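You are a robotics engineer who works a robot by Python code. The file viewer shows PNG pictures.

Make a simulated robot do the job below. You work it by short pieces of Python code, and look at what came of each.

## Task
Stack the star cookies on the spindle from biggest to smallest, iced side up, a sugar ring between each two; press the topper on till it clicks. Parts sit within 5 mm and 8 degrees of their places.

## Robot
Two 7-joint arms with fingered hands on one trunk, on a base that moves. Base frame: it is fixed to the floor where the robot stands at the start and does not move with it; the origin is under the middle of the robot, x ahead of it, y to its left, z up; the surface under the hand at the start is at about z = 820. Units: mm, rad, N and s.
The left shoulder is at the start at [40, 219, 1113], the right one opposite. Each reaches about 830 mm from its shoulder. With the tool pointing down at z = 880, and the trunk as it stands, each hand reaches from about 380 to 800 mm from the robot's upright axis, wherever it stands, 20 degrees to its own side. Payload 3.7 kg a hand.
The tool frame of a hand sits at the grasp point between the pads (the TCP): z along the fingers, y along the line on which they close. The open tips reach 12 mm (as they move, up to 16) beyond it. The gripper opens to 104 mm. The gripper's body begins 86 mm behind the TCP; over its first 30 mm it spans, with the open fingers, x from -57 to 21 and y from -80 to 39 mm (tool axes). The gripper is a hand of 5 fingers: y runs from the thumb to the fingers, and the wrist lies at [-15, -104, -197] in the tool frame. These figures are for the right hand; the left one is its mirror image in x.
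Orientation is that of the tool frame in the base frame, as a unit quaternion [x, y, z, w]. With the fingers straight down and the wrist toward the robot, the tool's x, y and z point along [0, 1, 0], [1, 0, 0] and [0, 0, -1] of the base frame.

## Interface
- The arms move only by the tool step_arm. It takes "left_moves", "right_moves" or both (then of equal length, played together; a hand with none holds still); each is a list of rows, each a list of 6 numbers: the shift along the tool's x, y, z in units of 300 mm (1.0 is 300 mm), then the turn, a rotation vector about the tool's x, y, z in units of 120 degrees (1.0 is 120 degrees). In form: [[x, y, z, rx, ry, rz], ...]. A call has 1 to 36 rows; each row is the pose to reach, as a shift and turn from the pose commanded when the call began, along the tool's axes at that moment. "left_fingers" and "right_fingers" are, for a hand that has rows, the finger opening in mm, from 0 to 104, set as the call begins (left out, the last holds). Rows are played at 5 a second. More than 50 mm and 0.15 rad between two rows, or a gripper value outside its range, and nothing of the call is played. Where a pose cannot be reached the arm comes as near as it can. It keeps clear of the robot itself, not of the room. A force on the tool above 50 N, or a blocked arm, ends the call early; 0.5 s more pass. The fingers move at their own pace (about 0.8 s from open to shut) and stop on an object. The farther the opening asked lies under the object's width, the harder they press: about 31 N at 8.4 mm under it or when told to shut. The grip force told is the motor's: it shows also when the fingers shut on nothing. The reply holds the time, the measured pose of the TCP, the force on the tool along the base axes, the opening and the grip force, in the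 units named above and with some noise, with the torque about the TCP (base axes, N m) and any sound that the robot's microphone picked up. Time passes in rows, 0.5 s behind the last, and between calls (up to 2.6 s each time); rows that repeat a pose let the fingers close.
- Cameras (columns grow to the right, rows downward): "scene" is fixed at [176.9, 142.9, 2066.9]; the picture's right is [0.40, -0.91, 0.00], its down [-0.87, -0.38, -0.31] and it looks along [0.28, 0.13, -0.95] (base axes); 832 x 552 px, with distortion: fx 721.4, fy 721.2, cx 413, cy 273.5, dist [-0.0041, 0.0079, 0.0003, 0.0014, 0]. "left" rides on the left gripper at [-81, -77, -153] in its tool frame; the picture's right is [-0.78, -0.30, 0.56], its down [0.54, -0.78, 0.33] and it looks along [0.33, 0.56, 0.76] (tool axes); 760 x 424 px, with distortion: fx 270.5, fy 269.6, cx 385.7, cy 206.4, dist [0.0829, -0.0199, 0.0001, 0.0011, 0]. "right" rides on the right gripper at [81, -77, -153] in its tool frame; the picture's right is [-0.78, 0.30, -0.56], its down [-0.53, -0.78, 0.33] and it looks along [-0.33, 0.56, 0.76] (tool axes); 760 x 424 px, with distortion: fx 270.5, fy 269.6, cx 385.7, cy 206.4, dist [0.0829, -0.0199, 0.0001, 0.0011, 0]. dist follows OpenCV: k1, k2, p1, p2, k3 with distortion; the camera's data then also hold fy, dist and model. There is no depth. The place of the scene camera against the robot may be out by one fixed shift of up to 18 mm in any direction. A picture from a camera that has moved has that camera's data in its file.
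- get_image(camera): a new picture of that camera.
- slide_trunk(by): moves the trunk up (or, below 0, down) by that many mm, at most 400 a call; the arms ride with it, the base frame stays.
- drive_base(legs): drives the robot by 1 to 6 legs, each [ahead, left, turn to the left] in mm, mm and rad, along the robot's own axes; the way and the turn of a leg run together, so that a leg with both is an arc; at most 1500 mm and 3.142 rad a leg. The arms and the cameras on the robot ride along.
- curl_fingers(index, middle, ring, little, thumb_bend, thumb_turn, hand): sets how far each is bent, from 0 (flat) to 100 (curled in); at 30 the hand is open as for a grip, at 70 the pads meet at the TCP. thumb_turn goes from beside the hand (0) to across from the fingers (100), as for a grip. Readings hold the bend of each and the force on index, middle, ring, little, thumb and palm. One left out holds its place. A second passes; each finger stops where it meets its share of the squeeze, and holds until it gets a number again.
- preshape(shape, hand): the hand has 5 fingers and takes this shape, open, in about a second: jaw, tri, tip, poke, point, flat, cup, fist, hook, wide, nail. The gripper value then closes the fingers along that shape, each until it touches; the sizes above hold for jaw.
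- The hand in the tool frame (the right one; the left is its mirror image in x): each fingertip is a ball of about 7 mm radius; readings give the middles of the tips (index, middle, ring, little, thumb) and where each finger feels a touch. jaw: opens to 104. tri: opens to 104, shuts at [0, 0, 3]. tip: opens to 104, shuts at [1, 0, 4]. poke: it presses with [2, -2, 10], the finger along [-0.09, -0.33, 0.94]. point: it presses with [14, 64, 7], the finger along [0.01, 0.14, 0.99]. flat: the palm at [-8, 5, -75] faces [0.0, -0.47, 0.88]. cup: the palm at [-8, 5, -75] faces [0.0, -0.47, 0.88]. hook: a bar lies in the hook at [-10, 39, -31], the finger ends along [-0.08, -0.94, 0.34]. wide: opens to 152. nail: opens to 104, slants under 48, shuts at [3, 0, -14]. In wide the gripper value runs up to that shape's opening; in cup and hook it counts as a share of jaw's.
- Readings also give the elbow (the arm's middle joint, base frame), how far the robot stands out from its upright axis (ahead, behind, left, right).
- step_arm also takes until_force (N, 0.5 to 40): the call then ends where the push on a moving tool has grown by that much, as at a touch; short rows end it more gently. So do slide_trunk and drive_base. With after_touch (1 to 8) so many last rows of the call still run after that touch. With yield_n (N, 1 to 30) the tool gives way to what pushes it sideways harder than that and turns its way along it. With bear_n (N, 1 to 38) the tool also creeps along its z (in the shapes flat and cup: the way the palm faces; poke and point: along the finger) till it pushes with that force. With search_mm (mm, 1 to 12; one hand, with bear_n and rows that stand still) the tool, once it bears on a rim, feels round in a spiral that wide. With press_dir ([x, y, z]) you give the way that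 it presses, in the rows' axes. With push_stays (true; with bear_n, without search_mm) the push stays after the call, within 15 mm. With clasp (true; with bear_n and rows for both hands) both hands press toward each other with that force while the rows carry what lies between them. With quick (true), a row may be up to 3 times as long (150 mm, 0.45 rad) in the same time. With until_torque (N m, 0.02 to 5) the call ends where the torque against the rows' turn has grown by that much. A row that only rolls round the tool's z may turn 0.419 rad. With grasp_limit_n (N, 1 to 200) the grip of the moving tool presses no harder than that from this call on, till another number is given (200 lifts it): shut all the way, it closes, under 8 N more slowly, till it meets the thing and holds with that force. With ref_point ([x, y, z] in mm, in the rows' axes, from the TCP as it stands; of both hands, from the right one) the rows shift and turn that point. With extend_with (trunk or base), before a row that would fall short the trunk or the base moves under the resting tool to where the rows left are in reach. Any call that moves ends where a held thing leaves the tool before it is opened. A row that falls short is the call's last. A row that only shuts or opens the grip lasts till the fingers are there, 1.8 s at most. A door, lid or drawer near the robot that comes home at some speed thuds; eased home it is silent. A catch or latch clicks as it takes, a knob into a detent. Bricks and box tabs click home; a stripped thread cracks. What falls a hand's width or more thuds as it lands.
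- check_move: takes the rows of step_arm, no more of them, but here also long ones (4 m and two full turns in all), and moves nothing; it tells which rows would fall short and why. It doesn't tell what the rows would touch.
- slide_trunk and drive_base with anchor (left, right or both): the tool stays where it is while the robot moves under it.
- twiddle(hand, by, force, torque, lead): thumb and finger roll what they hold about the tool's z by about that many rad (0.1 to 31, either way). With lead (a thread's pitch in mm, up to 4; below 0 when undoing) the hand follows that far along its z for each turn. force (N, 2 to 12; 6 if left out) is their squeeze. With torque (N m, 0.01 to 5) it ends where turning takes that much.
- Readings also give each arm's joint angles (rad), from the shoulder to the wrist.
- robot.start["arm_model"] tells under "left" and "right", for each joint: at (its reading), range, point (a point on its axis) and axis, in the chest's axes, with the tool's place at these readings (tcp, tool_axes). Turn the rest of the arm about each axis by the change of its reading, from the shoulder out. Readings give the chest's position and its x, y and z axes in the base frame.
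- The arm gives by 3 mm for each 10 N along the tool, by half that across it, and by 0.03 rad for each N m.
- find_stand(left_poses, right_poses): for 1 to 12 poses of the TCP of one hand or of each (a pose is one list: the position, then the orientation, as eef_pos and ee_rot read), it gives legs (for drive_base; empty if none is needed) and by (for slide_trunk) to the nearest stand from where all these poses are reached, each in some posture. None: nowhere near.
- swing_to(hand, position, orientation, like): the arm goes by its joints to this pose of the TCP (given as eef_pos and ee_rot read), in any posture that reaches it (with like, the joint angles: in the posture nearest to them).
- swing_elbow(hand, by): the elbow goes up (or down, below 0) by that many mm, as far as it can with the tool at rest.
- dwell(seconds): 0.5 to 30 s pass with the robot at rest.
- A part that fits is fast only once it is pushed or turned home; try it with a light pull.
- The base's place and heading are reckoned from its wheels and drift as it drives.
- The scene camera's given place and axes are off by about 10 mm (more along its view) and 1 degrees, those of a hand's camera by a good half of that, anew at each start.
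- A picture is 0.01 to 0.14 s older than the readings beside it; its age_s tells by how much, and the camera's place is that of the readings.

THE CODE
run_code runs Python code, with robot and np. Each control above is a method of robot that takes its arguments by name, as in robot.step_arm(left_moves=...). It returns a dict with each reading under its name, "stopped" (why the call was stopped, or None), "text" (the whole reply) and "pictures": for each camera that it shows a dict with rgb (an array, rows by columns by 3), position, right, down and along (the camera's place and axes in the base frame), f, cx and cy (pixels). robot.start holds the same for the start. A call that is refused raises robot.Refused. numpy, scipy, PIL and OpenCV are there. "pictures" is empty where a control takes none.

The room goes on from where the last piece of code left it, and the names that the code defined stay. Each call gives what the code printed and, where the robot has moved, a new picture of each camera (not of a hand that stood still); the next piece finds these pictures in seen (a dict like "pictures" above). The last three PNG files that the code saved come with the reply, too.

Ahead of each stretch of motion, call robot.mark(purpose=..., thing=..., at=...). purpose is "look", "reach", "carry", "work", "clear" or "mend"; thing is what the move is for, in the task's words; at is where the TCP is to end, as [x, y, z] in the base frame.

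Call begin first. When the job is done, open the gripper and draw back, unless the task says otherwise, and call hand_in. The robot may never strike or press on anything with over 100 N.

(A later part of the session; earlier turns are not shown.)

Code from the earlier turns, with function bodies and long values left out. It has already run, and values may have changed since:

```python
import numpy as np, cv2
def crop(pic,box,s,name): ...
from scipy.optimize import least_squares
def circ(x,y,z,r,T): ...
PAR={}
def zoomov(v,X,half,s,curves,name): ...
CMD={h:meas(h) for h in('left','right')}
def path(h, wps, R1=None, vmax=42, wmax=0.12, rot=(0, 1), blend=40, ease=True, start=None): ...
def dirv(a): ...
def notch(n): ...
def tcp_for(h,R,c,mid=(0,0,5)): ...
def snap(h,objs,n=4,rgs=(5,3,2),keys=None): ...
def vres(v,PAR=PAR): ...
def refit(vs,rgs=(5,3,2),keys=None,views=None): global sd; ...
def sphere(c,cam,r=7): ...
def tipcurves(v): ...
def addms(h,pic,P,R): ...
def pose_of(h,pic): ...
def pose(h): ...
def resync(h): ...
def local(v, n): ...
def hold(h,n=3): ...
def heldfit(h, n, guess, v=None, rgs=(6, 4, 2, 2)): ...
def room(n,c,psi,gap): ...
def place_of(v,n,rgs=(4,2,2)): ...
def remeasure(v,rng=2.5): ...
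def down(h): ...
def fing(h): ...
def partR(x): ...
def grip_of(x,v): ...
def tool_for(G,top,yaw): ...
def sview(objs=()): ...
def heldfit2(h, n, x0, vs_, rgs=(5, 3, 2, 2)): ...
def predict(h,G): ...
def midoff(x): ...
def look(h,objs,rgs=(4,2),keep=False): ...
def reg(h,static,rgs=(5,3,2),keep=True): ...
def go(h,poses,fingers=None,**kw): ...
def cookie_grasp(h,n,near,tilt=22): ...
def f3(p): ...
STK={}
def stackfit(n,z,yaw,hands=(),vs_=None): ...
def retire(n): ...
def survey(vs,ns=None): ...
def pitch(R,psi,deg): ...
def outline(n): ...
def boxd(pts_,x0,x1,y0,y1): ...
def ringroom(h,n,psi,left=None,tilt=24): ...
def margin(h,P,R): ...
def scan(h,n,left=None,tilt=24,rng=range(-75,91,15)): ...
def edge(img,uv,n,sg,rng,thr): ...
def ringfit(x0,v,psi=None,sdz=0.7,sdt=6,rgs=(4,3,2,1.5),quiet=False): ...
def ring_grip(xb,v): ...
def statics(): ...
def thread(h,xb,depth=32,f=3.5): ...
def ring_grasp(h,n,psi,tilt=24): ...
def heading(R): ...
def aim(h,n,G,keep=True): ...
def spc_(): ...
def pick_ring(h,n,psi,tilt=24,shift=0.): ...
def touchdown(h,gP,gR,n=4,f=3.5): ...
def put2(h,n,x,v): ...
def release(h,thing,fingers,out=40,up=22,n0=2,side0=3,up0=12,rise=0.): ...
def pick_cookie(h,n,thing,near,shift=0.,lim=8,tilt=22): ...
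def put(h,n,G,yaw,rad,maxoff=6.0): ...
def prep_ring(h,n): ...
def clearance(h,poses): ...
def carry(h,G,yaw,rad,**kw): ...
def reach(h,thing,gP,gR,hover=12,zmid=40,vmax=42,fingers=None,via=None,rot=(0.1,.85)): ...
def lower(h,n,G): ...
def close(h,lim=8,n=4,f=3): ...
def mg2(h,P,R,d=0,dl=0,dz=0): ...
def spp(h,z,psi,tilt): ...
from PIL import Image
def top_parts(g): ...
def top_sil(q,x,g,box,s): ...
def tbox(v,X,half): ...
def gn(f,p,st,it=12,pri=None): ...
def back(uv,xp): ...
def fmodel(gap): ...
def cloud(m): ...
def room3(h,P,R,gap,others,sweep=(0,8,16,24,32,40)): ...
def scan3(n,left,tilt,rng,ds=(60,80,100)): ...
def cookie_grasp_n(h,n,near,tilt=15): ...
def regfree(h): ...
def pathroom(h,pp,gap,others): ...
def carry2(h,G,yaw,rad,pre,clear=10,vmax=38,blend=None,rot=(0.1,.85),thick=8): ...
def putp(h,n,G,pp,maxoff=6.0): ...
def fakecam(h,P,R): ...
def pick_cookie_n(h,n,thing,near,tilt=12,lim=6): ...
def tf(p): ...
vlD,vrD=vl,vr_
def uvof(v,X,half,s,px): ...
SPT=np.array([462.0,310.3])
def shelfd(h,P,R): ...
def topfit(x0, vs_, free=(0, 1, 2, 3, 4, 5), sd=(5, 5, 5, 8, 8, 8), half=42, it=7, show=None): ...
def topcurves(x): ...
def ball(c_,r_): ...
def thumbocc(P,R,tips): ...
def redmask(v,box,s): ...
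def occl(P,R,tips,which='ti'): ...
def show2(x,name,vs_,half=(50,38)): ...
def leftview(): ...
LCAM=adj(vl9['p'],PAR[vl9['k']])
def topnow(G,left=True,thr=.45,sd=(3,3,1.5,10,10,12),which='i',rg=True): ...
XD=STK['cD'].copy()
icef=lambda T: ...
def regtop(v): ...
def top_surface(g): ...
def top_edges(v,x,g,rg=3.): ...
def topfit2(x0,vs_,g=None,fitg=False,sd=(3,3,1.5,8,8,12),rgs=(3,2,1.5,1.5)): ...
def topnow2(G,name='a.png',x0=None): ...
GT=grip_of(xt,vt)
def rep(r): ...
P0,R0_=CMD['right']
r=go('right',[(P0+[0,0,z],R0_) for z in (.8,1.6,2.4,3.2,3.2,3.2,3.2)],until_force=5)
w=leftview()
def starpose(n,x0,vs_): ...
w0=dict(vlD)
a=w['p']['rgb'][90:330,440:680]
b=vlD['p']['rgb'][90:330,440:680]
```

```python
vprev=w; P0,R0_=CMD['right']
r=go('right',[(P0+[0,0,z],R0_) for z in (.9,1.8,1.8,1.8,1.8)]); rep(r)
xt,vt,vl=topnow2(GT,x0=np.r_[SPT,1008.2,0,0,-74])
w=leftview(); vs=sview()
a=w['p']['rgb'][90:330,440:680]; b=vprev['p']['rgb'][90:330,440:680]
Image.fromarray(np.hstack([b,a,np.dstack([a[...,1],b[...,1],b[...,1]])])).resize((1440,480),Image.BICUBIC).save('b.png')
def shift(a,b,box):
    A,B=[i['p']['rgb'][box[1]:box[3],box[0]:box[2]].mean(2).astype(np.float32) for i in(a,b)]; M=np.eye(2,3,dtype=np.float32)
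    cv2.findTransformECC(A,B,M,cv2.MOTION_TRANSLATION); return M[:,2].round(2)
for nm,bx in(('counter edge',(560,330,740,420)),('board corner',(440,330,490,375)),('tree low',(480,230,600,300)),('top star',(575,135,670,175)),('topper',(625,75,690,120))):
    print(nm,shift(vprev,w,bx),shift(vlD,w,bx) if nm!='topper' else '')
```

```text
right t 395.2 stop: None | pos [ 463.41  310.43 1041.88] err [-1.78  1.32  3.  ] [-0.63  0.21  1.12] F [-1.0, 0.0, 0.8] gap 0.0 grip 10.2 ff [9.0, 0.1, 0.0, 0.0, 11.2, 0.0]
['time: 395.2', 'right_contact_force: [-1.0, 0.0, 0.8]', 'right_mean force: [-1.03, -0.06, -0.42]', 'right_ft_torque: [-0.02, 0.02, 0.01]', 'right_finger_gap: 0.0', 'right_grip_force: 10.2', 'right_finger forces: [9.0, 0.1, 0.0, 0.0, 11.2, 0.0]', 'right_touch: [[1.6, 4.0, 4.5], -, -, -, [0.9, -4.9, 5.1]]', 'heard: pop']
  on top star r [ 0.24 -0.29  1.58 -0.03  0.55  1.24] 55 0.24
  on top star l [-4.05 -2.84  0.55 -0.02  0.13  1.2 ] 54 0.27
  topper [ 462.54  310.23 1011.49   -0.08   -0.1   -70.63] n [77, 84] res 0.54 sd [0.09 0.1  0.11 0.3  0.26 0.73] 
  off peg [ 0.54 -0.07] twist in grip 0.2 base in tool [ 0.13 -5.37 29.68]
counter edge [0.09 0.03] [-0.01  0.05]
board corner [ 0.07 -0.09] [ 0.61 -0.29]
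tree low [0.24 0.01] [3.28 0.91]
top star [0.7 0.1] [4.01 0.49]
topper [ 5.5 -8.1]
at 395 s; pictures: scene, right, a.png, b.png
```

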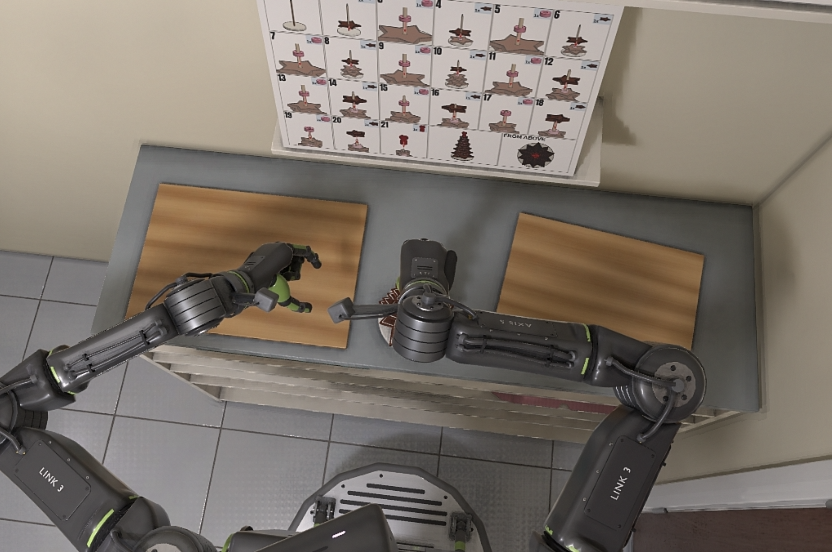

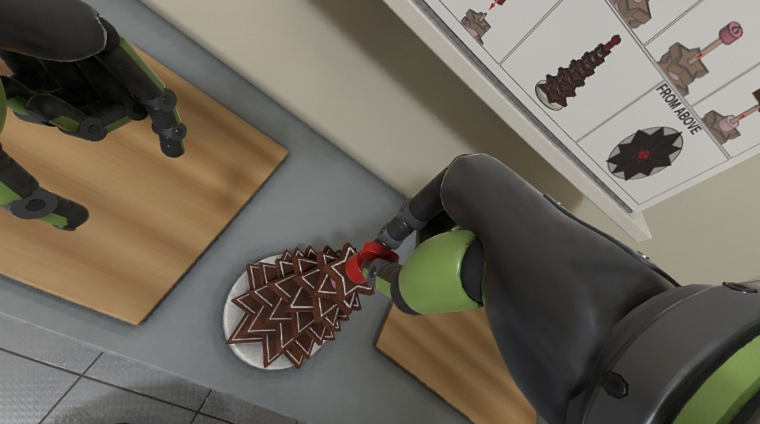

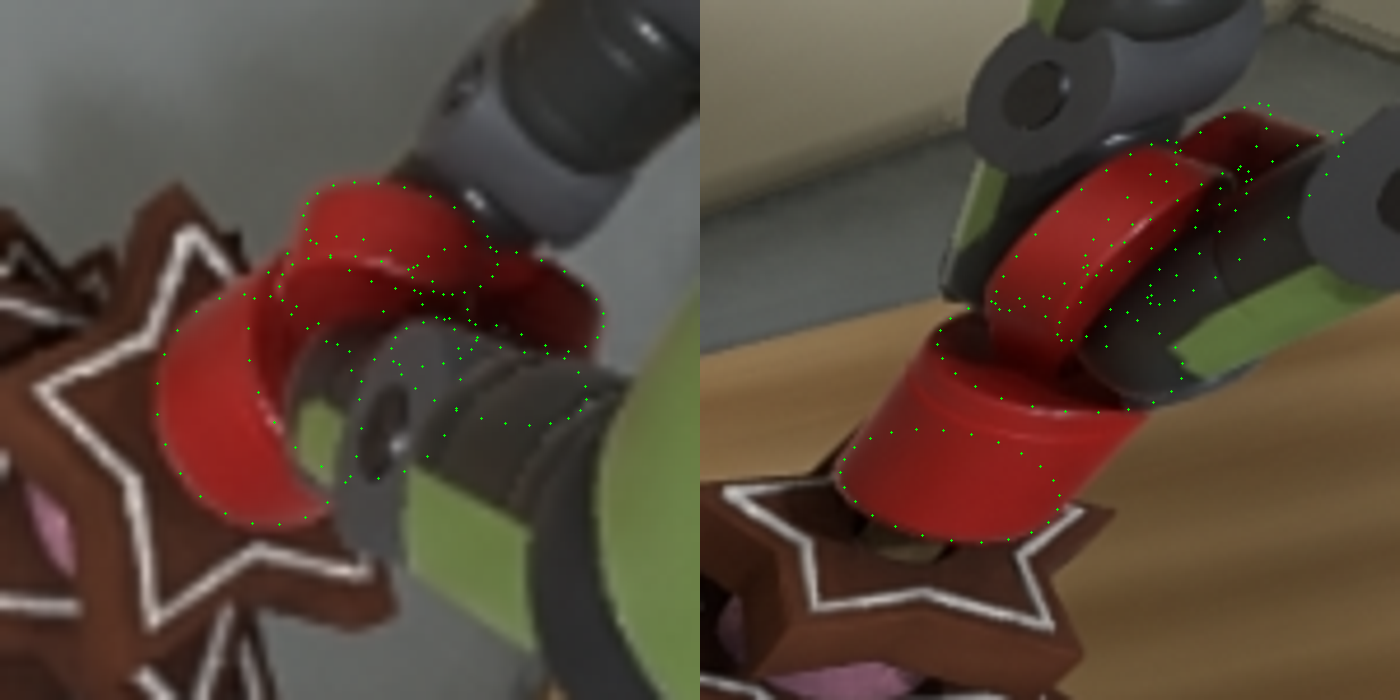

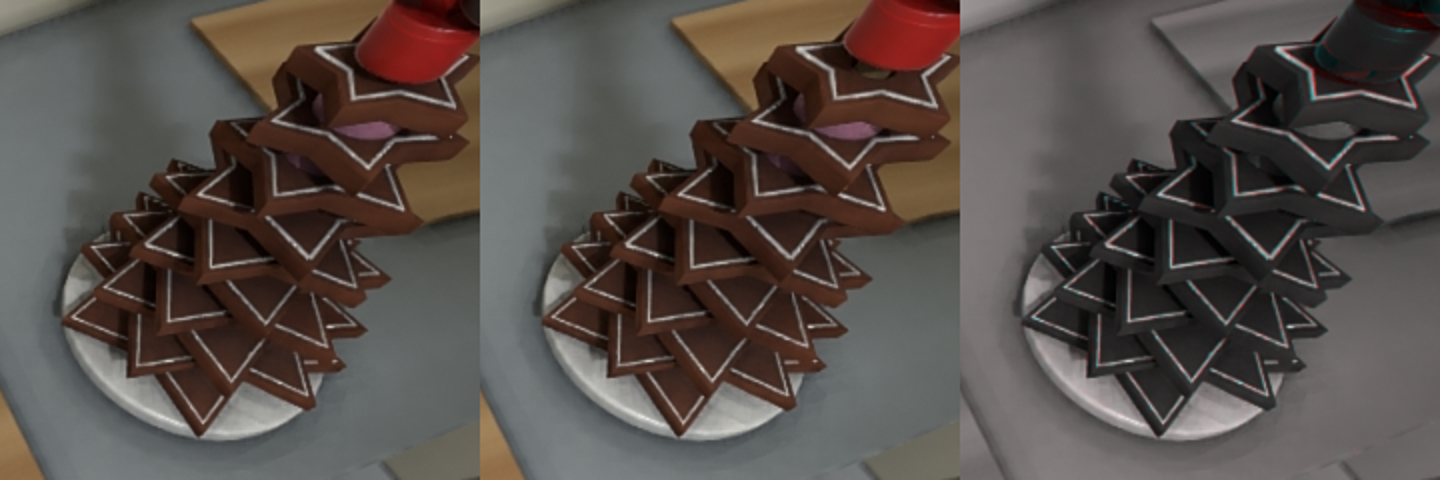

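```python
GT=grip_of(xt,vt); resync('right'); P0,R0_=CMD['right']
robot.mark(purpose='mend',thing='topper',at=f3(P0+[0,0,11]))
r=go('right',[(P0+[0,0,z],R0_) for z in (3,7,11)]); rep(r)
# the tree has turned a little: find the top star and the plate anew
vs=sview(); w=leftview(); v=look('right',[])
XDn=heldfit2(None,'cD',XD+[-1,-1,0,0,0,2.5],[vs,w,v]); print('plate was',PAR['plate'])
for q_ in (vs,w,v):
    q2=dict(q_); q2['objs']=['plate']; remeasure(q2,3); old=PAR['plate'].copy()
    if q2['M']:
        def f(x): PAR['plate'][:2]=x; return vres(q2)
        print(q_['cam'],least_squares(f,old[:2].copy(),loss='soft_l1').x,len(q2['M'][0][2])); PAR['plate'][:]=old
zoomov(w,np.r_[SPT,1020],80,6,w['held']+[(np.array([[*SPT,z] for z in np.arange(1006,1070,2.)]),(255,255,0))],'b.png')
zoomov(v,np.r_[SPT,1020],50,9,v['held']+[(np.array([[*SPT,z] for z in np.arange(1006,1070,2.)]),(255,255,0))],'c.png')
```

```text
right t 396.1 stop: None | pos [ 462.84  309.47 1052.05] err [-0.56 -0.96 -0.83] [-0.1  -0.1  -0.05] F [-0.1, 0.0, 0.4] gap 0.0 grip 9.9 ff [9.6, 0.1, 0.0, 0.0, 10.2, 0.0]
['time: 396.1', 'right_contact_force: [-0.1, 0.0, 0.4]', 'right_ft_torque: [0.0, -0.04, -0.02]', 'right_finger_gap: 0.0', 'right_grip_force: 9.9', 'right_finger forces: [9.6, 0.1, 0.0, 0.0, 10.2, 0.0]', 'right_touch: [[2.1, 3.8, 4.0], -, -, -, [1.5, -3.7, 4.0]]']
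  held cD ['s', 'l', 'r'] [ 460.54  309.76 1005.76    0.47   -0.12  126.53] n [0, 0, 68, 9, 60, 3] res 0.61 off spindle [-1.75 -0.69]
plate was [462.2  310.52 832.87  64.47]
l [461.01 308.98] 17
r [460.13 309.96] 19
at 396 s; pictures: scene, right, b.png, c.png
```

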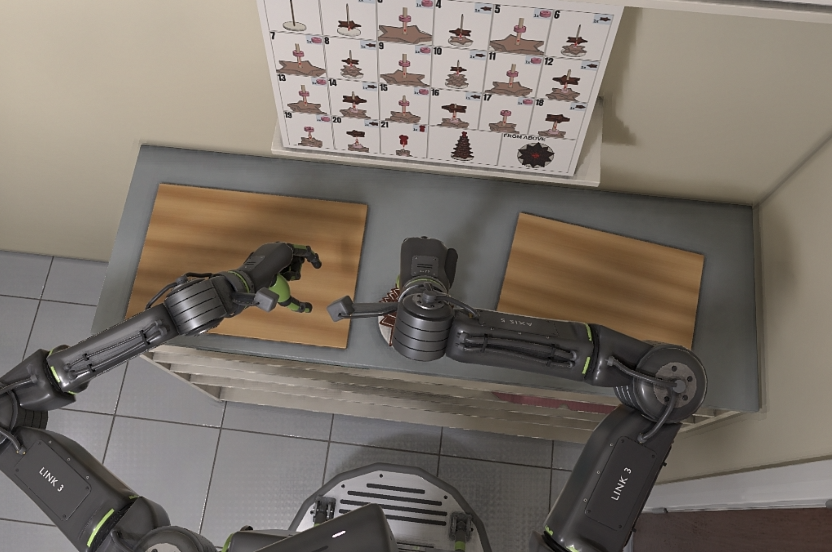

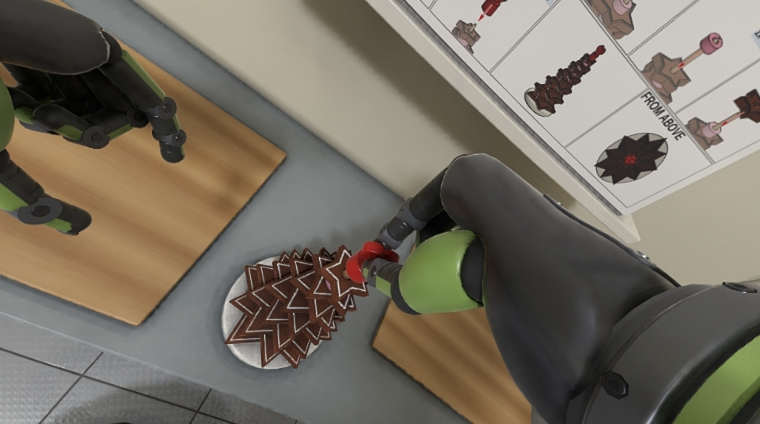

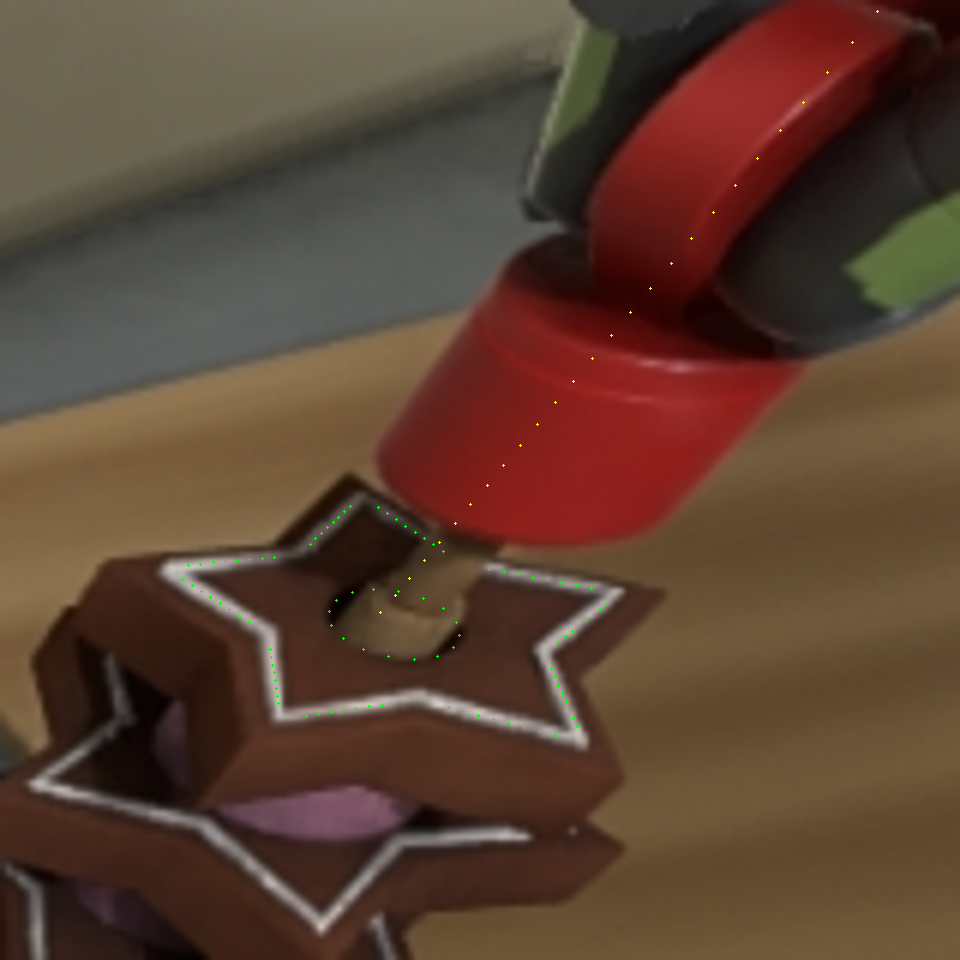

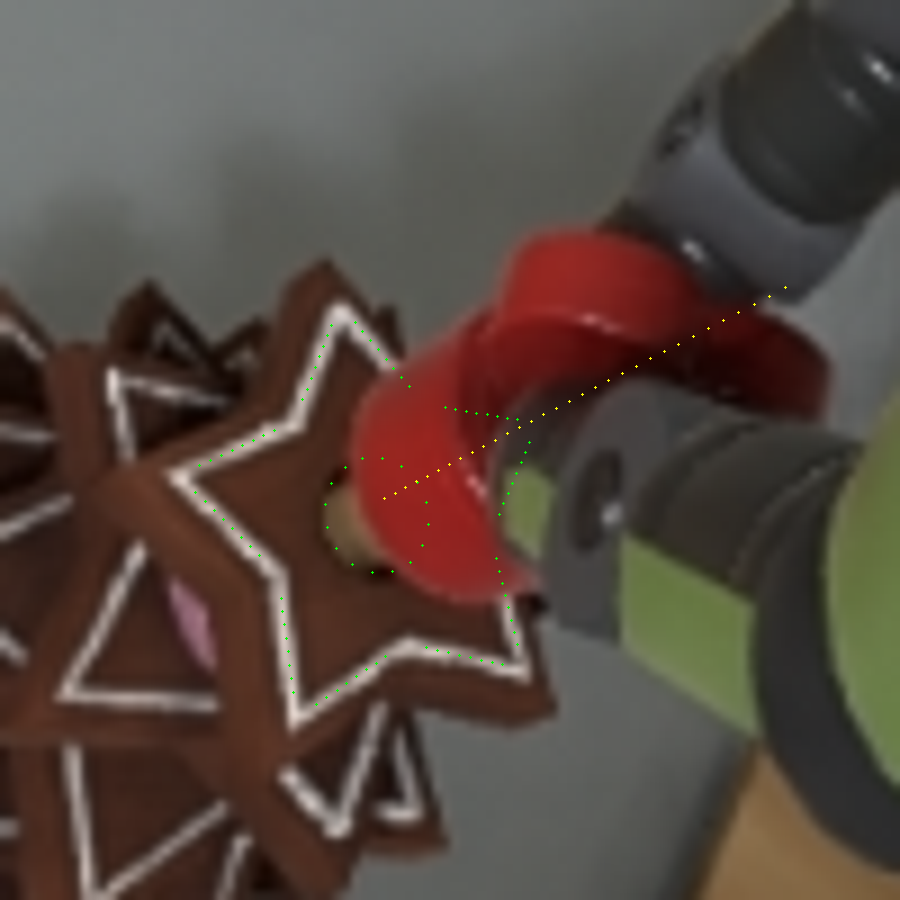

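```python
sh=np.array([-1.5,-1.2]); XD[:2]+=sh; XD[5]=126.7; PAR['plate'][:2]+=sh; SPT=SPT+sh
xt,vt,vl=topnow2(GT,x0=np.r_[SPT+[.5,0],1021.8,0,0,-69])
zoomov(vl,np.r_[SPT,1020],60,8,topcurves(xt)+[(np.array([[*SPT,z] for z in np.arange(1006,1070,2.)]),(255,255,0)),(circ(*SPT,1006.1,4,np.arange(0,6.3,.2)),(0,255,255))],'b.png')
```

```text
on top star r [ 0.09  0.99  2.    0.01 -0.03 -0.26] 59 0.21
  on top star l [-0.22  2.23  0.09  0.05 -0.01 -0.36] 70 0.29
  topper [ 461.26  308.55 1020.33   -1.06   -0.29  -69.36] n [84, 84] res 0.52 sd [0.09 0.1  0.09 0.26 0.22 0.73] 
  off peg [ 0.76 -0.55] twist in grip 0.1 base in tool [-0.1  -5.07 29.64]
at 396 s; pictures: a.png, b.png
```

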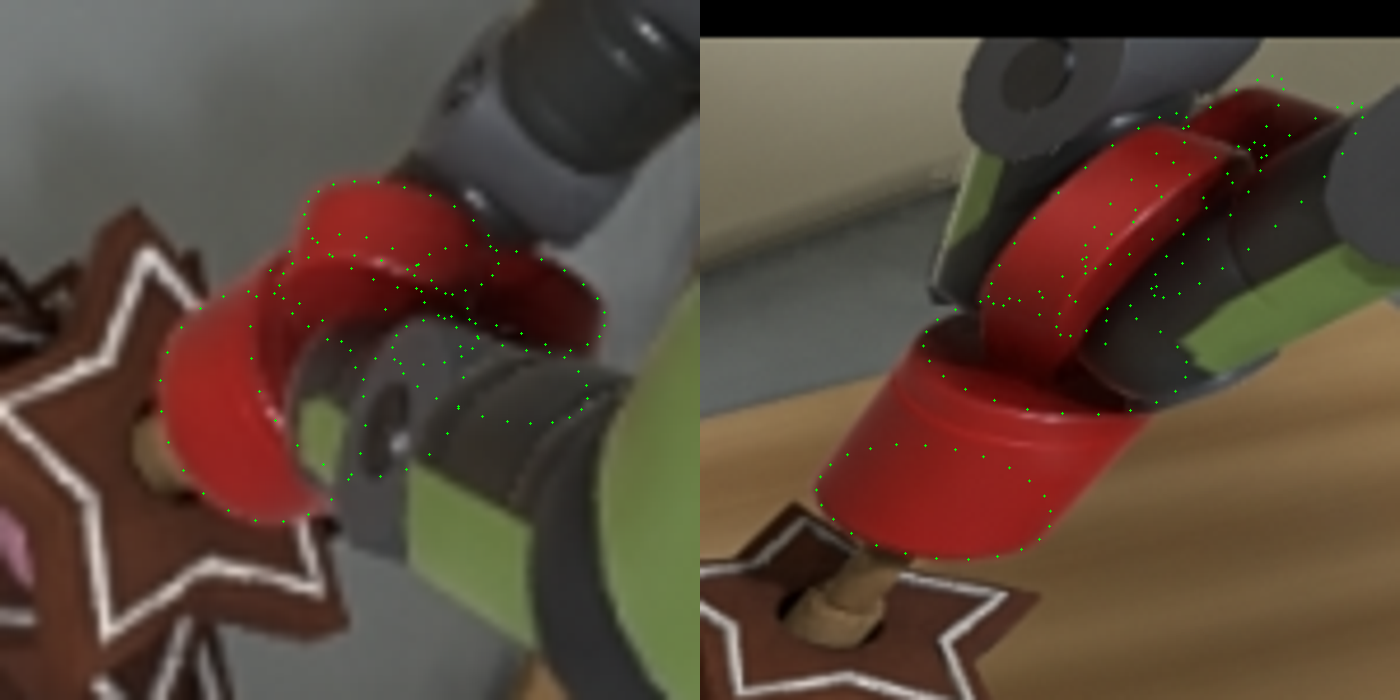

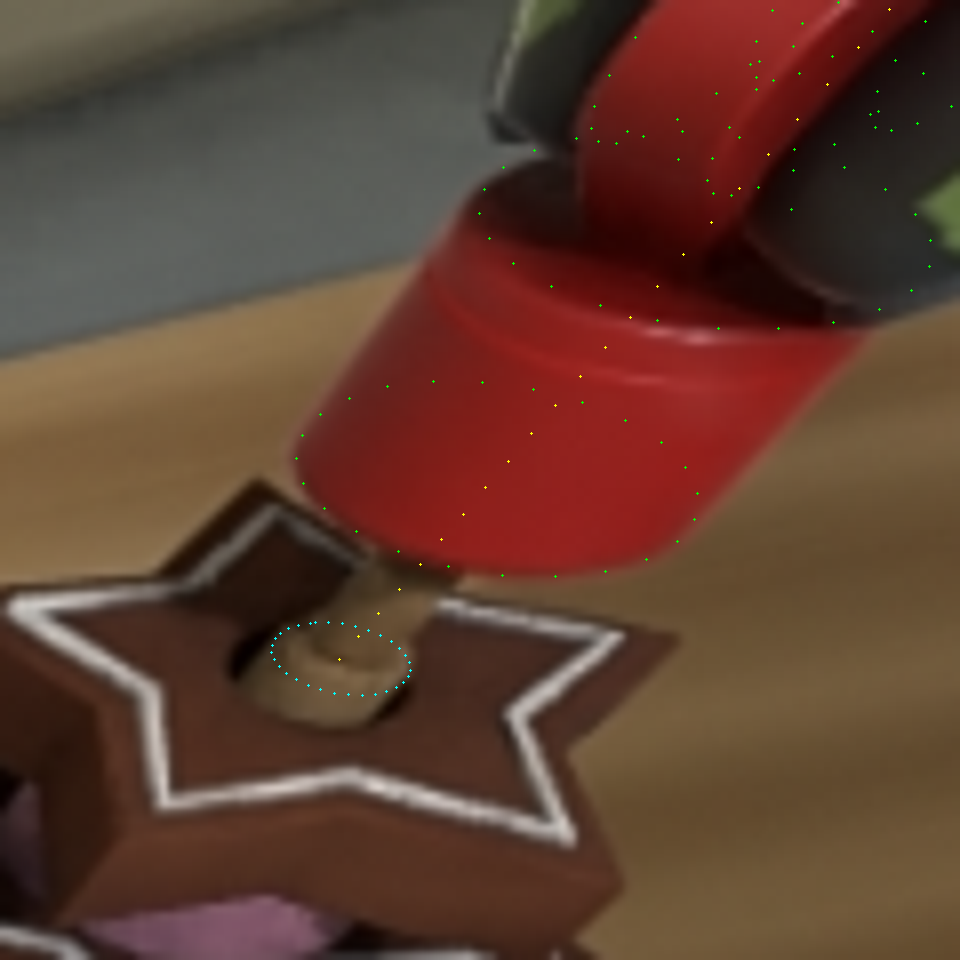

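```python
GT=grip_of(xt,vt); P0,R0_=CMD['right']; d=np.r_[(SPT-xt[:2])*.7,0]
robot.mark(purpose='mend',thing='topper',at=f3(P0+d-[0,0,13]))
LOG=[]
r=go('right',[(P0+d*min(1,z/1.)-[0,0,z],R0_) for z in np.linspace(.8,12.2,8)],until_force=3); rep(r); LOG.append(r['text'])
xt,vt,vl=topnow2(GT,x0=np.r_[SPT,1008.6,0,0,-70])
```

```text
right t 398.1 stop: None | pos [ 461.08  309.63 1039.66] err [-2.2   0.71  1.58] [ 0.16  0.06 -0.23] F [0.6, -1.3, -0.3] gap 0.0 grip 10.0 ff [9.6, 0.0, 0.0, 0.0, 10.9, 0.0]
['time: 398.1', 'right_contact_force: [0.6, -1.3, -0.3]', 'right_ft_torque: [0.0, 0.01, 0.01]', 'right_finger_gap: 0.0', 'right_grip_force: 10.0', 'right_finger forces: [9.6, 0.0, 0.0, 0.0, 10.9, 0.0]', 'right_touch: [[1.5, 3.8, 3.9], -, -, -, [1.7, -4.3, 3.5]]']
  on top star r [ 0.8  -0.29  2.62  0.05 -0.02 -0.18] 48 0.22
  on top star l [ 0.43  1.69  0.73 -0.05 -0.01 -0.32] 55 0.31
<string>:18: RuntimeWarning: invalid value encountered in scalar divide
Traceback (most recent call last):
  File "code149", line 5, in <module>
    xt,vt,vl=topnow2(GT,x0=np.r_[SPT,1008.6,0,0,-70])
             ~~~~~~~^^^^^^^^^^^^^^^^^^^^^^^^^^^^^^^^^
  File "code134", line 4, in topnow2
    x=topfit2(predict('right',G) if x0 is None else x0,[v,w],rgs=(5,4,3,2,1.5,1.5)); show2(x,name,[v,w],half=(42,75))
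  File "code132", line 43, in topfit2
    s_=least_squares(f,np.r_[x,g[:6]] if fitg else x,loss='cauchy'); x=s_.x[:6]
ValueError: Residuals are not finite in the initial point.
at 398 s; pictures: scene, right
```

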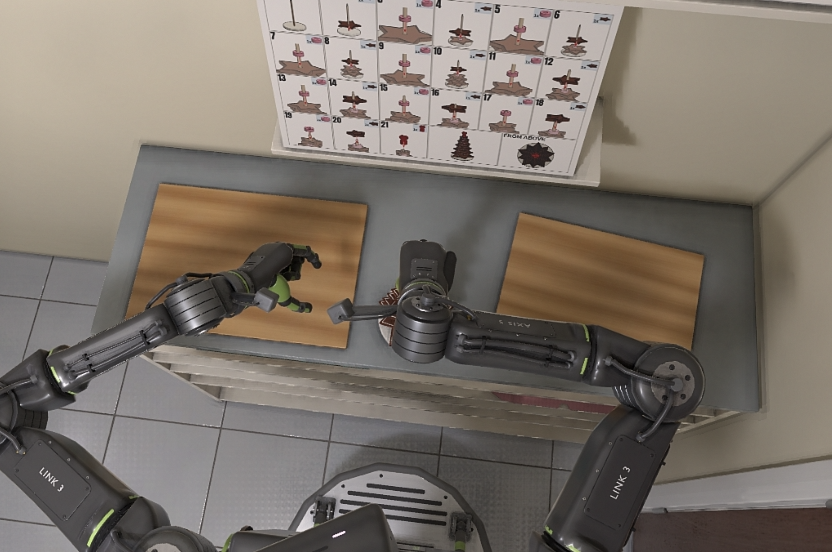

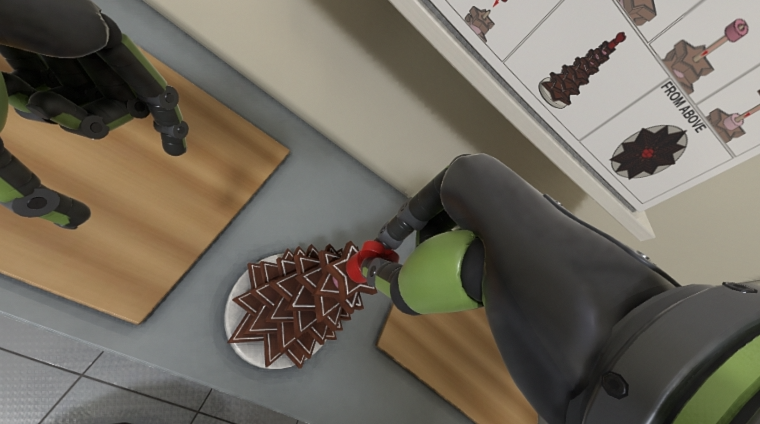

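```python
_te=top_edges
def top_edges(v,x,g,rg=3.):
    with np.errstate(all='ignore'): m=_te(v,x,g,rg)
    return m[np.isfinite(m).all(1)] if len(m) else m
xt,vt,vl=topnow2(GT,x0=np.r_[SPT,1008.6,0,0,-70])
```

```text
on top star r [ 0.79 -0.29  2.63  0.05 -0.02 -0.18] 48 0.22
  on top star l [ 0.43  1.69  0.73 -0.05 -0.01 -0.32] 55 0.31
  topper [ 460.82  309.16 1009.2    -2.12   -0.5   -71.62] n [72, 76] res 0.49 sd [0.09 0.11 0.11 0.28 0.25 0.78] 
  off peg [0.32 0.06] twist in grip -2.1 base in tool [-0.12 -5.2  28.88]
at 398 s; pictures: a.png
```

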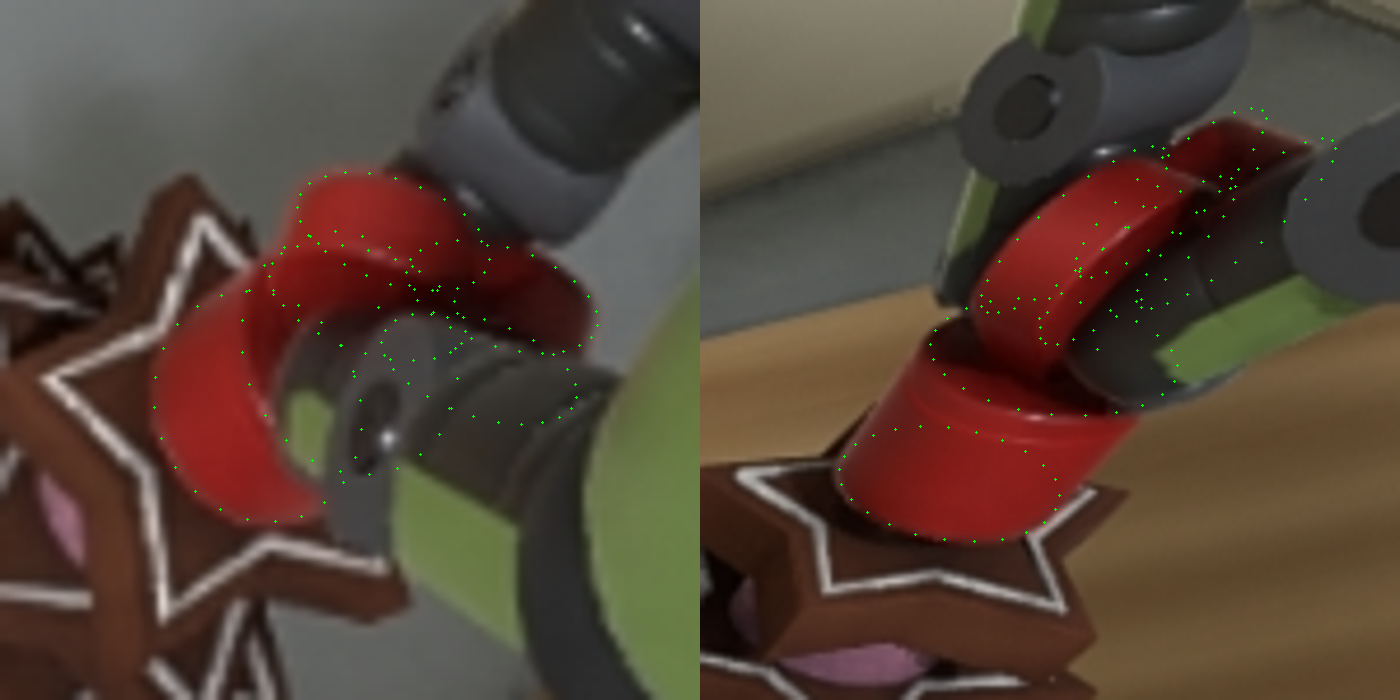

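```python
GT=grip_of(xt,vt); P0,R0_=CMD['right']
robot.mark(purpose='mend',thing='topper',at=f3(P0-[0,0,3]))
r=go('right',[(P0+[0,-.6,0],R0_)]*7,bear_n=12,press_dir=down('right')); rep(r); LOG.append(r['text'])
xt,vt,vl=topnow2(GT,x0=np.r_[SPT,1007.4,0,0,-71])
```

```text
right t 399.7 stop: None | pos [ 460.28  310.19 1039.06] err [-3.3   1.57  0.65] [ 0.55 -0.25 -0.12] F [-1.2, -2.8, 12.1] gap 0.0 grip 9.7 ff [10.6, 0.0, 0.1, 0.0, 19.9, 0.1]
['time: 399.7', 'right_contact_force: [-1.2, -2.8, 12.1]', 'right_mean force: [-1.35, -2.19, 11.25]', 'right_ft_torque: [-0.01, 0.09, 0.03]', 'right_finger_gap: 0.0', 'right_grip_force: 9.7', 'right_finger forces: [10.6, 0.0, 0.1, 0.0, 19.9, 0.1]', 'right_touch: [[1.9, 4.7, 4.4], -, -, -, [1.6, -6.6, 7.5]]', 'heard: snap']
  on top star r [ 0.91  1.53  3.23 -0.    0.01 -0.07] 48 0.19
  on top star l [ 1.29  1.63  0.67 -0.03  0.   -0.21] 57 0.29
  topper [ 460.75  308.97 1007.53   -0.29   -1.12  -71.65] n [78, 68] res 0.46 sd [0.09 0.1  0.12 0.26 0.22 0.64] 
  off peg [ 0.25 -0.13] twist in grip -2.0 base in tool [ 0.04 -3.91 28.88]
at 400 s; pictures: scene, a.png
```

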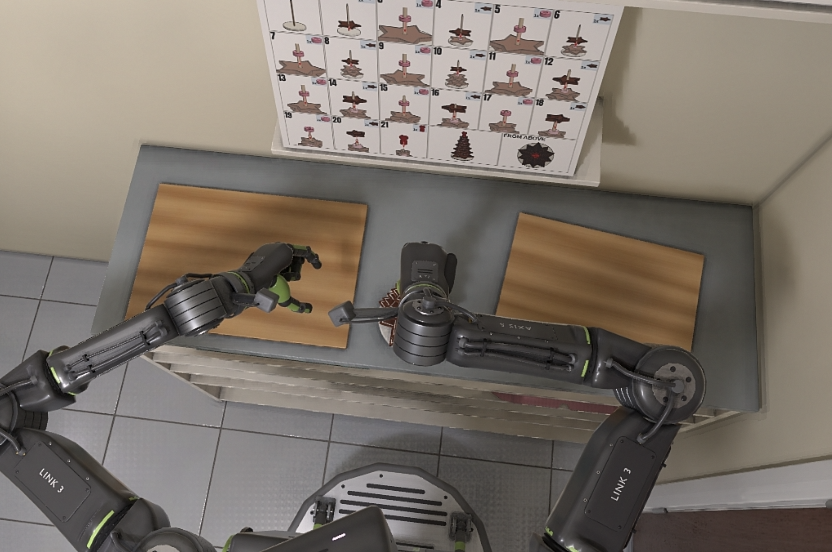

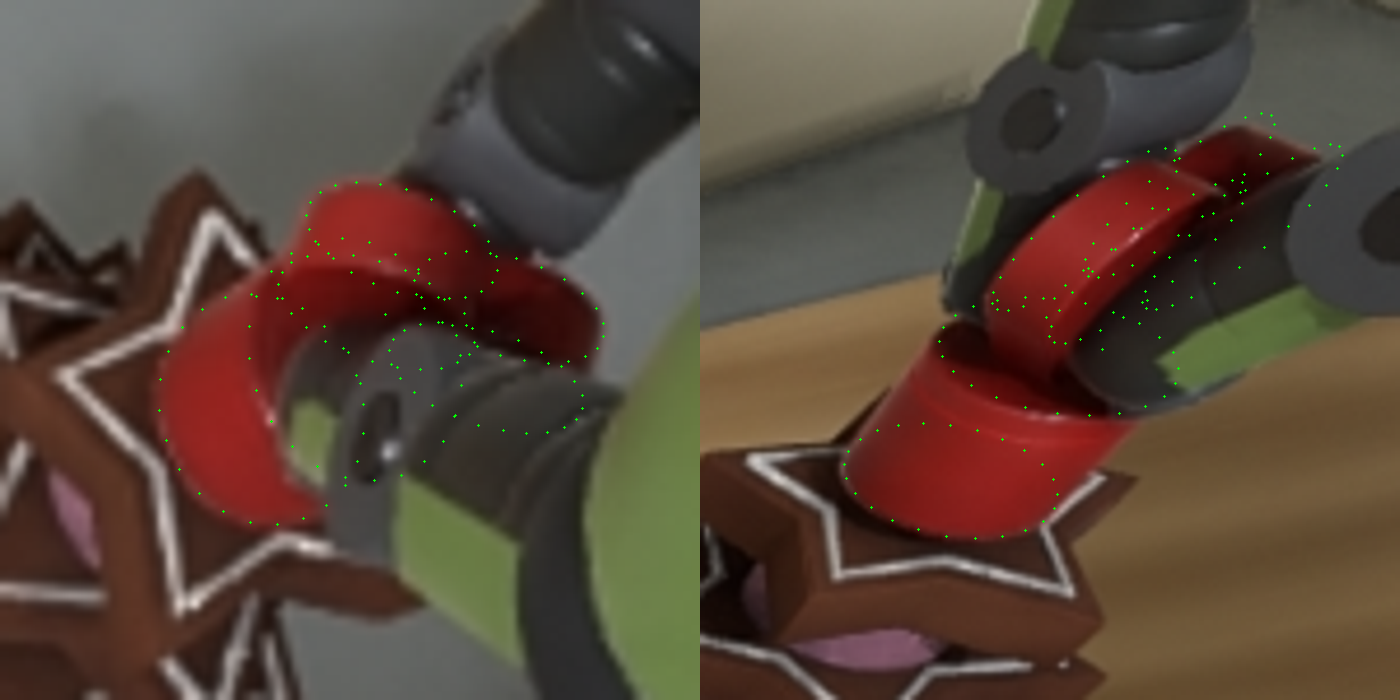

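```python
P0,R0_=CMD['right']
robot.mark(purpose='work',thing='topper',at=f3(P0+[0,0,2]))
r=go('right',[(P0+np.array([-.3,-.5,6.5])*t,R0_) for t in (.4,.8,1,1,1,1)]); rep(r); LOG.append(r['text'])
fz=r['right_mean force'][2]
if 'heard' not in r['text'] and fz>-1.0:
    P0,R0_=CMD['right']; dz=min((fz+1.8)/2.0,2.5)
    r=go('right',[(P0+[0,0,dz*t],R0_) for t in (.5,1,1,1,1)]); rep(r); LOG.append(r['text'])
xt,vt,vl=topnow2(GT,x0=np.r_[SPT,1007.6,0,0,-71])
```

```text
right t 401.0 stop: None | pos [ 461.26  307.8  1038.95] err [-0.67  0.12 -4.18] [-0.11  0.16 -0.03] F [-1.0, -0.4, 0.8] gap 0.0 grip 10.1 ff [9.1, 0.1, 0.0, 0.1, 10.5, 0.0]
['time: 401.0', 'right_contact_force: [-1.0, -0.4, 0.8]', 'right_mean force: [-1.58, -0.66, 0.31]', 'right_ft_torque: [-0.02, -0.01, -0.04]', 'right_finger_gap: 0.0', 'right_grip_force: 10.1', 'right_finger forces: [9.1, 0.1, 0.0, 0.1, 10.5, 0.0]', 'right_touch: [[1.6, 4.2, 4.6], -, -, -, [1.9, -3.5, 3.7]]']
right t 402.1 stop: None | pos [ 461.24  307.74 1039.15] err [-0.02 -0.06 -0.85] [-0.03  0.01  0.01] F [-1.1, 0.2, -2.3] gap 0.0 grip 10.3 ff [9.0, 0.0, 0.0, 0.0, 9.8, 0.0]
['time: 402.1', 'right_contact_force: [-1.1, 0.2, -2.3]', 'right_mean force: [-0.82, -0.23, -1.83]', 'right_ft_torque: [0.02, -0.03, 0.02]', 'right_finger_gap: 0.0', 'right_grip_force: 10.3', 'right_finger forces: [9.0, 0.0, 0.0, 0.0, 9.8, 0.0]', 'right_touch: [[1.8, 4.6, 4.3], -, -, -, [2.5, -4.1, 3.5]]']
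  on top star r [-0.4  -0.07  2.32  0.03 -0.02 -0.04] 48 0.19
  on top star l [ 0.4   1.31  0.77 -0.05 -0.01 -0.19] 58 0.35
  topper [ 460.73  309.02 1007.6    -0.14   -0.99  -70.95] n [70, 85] res 0.51 sd [0.1  0.12 0.12 0.32 0.27 0.82] 
  off peg [ 0.23 -0.08] twist in grip -1.3 base in tool [ 0.45 -4.24 29.46]
at 402 s; pictures: scene, a.png
```

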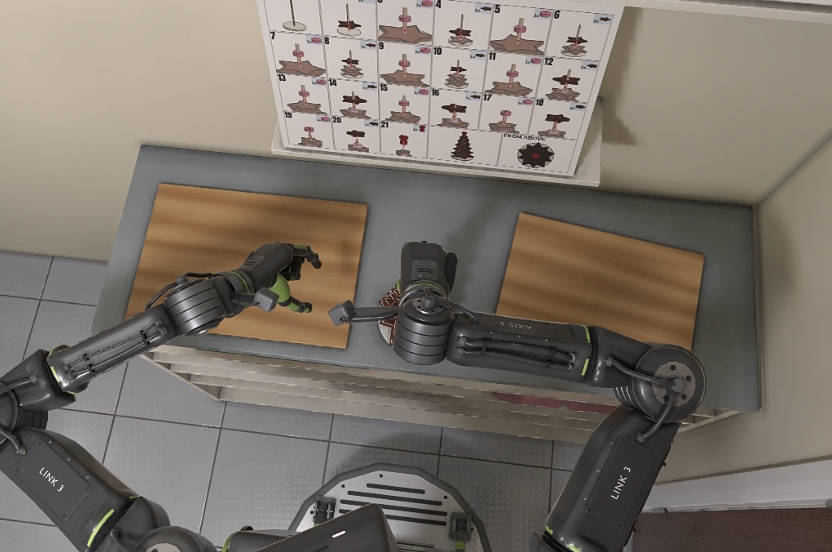

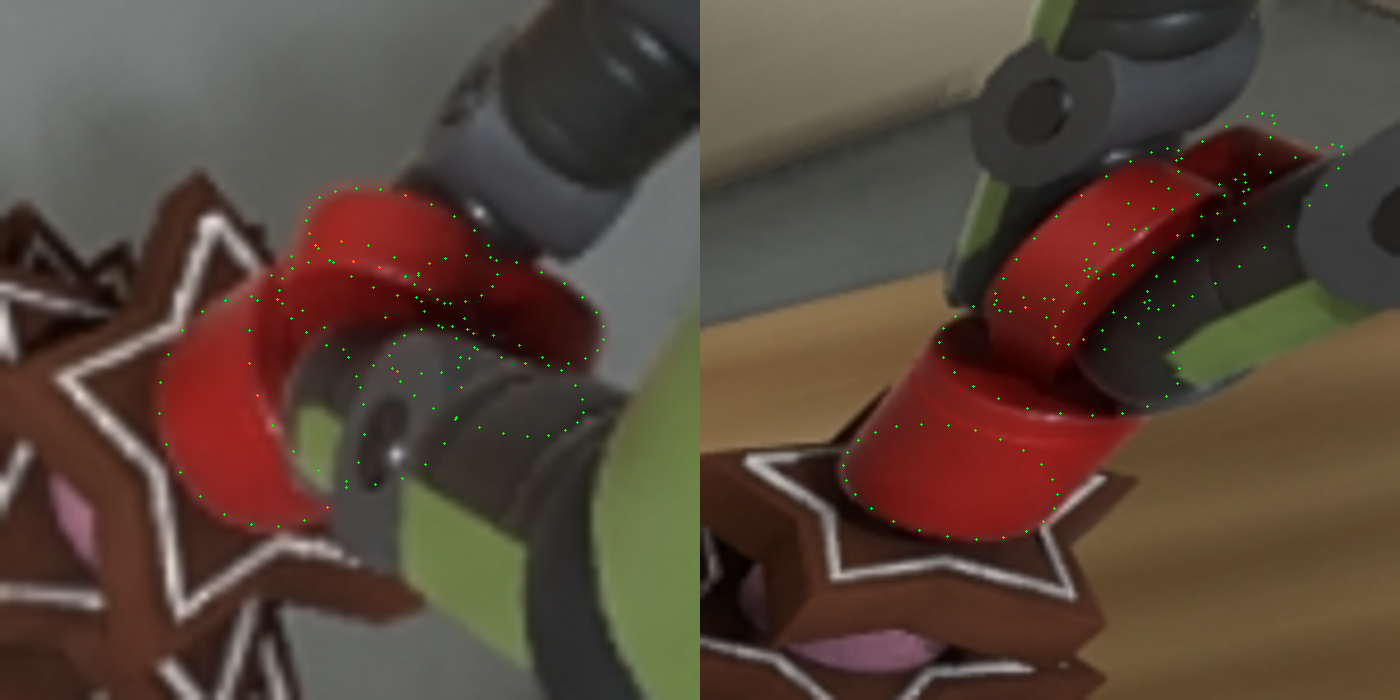

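```python
resync('right'); P0,R0_=CMD['right']; u=dirv(heading(R0_)-90); e=P0+u*170+dirv(198)*10+[0,0,12]
robot.mark(purpose='clear',thing='topper',at=f3(e))
r=go('right',[(P0+[0,0,-1.2],R0_)]*2,fingers=0,grasp_limit_n=3); rep(r); LOG.append(r['text'])
P0,R0_=CMD['right']
pp=[(P0,R0_)]*3+path('right',[P0+u*6+[0,0,30],P0+u*70+[0,0,34],e],vmax=30,blend=[14,40]); assert clearance('right',pp)>15
r=go('right',pp,fingers=60); rep(r); LOG.append(r['text'])
print([l for t in LOG for l in t.split('\n') if 'heard' in l])
vs=sview(); w=leftview(); regtop(w); v=look('right',['plate']); regtop(v)
xf=topfit2(np.r_[SPT,1007.6,0,0,-71],[v,w],rgs=(3,2,1.5,1.5))
crop(w['p'],(440,20,760,330),3.2,'a.png'); zoomov(v,np.r_[SPT,950],120,4,[],'b.png'); zoomov(vs,np.r_[SPT,930],55,8,[],'c.png')
```

```text
right t 403.0 stop: None | pos [ 461.48  308.02 1039.16] err [0.24 0.28 1.21] [ 0.04 -0.02 -0.01] F [0.0, 0.1, 0.2] gap 1.0 grip 3.2 ff [3.7, 0.0, 0.0, 0.0, 5.5, 0.0]
['time: 403.0', 'right_contact_force: [0.0, 0.1, 0.2]', 'right_ft_torque: [0.0, 0.03, 0.01]', 'right_finger_gap: 1.0', 'right_grip_force: 3.2', 'right_finger forces: [3.7, 0.0, 0.0, 0.0, 5.5, 0.0]', 'right_touch: [[0.9, 4.0, 3.9], -, -, -, [0.5, -4.4, 4.6]]']
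  clear {'shelf': 84, 'wall': 218, 'side': 330, 'spindle': 145}
right t 407.4 stop: None | pos [ 512.71  145.   1050.36] err [ 1.87 -0.26 -0.79] [ 0.02 -0.01  0.01] F [-0.2, 0.3, -0.5] gap 60.6 grip 0.1 ff [0.0, 0.0, 0.0, 0.0, 0.0, 0.0]
['time: 407.4', 'right_contact_force: [-0.2, 0.3, -0.5]', 'right_ft_torque: [-0.05, 0.01, 0.02]', 'right_finger_gap: 60.6', 'right_grip_force: 0.1', 'right_finger forces: [0.0, 0.0, 0.0, 0.0, 0.0, 0.0]']
['heard: snap']
  on top star l [ 1.46  1.05  1.1  -0.04 -0.01 -0.22] 58 0.31
  on top star r [-2.92 -0.45  1.1   0.07 -0.05 -0.35] 59 0.3
  topper [ 460.76  308.99 1007.15    0.96   -0.08  -69.64] n [116, 125] res 0.63 sd [0.06 0.08 0.06 0.23 0.13 0.3 ]
at 407 s; pictures: scene, right, a.png, b.png, c.png
```

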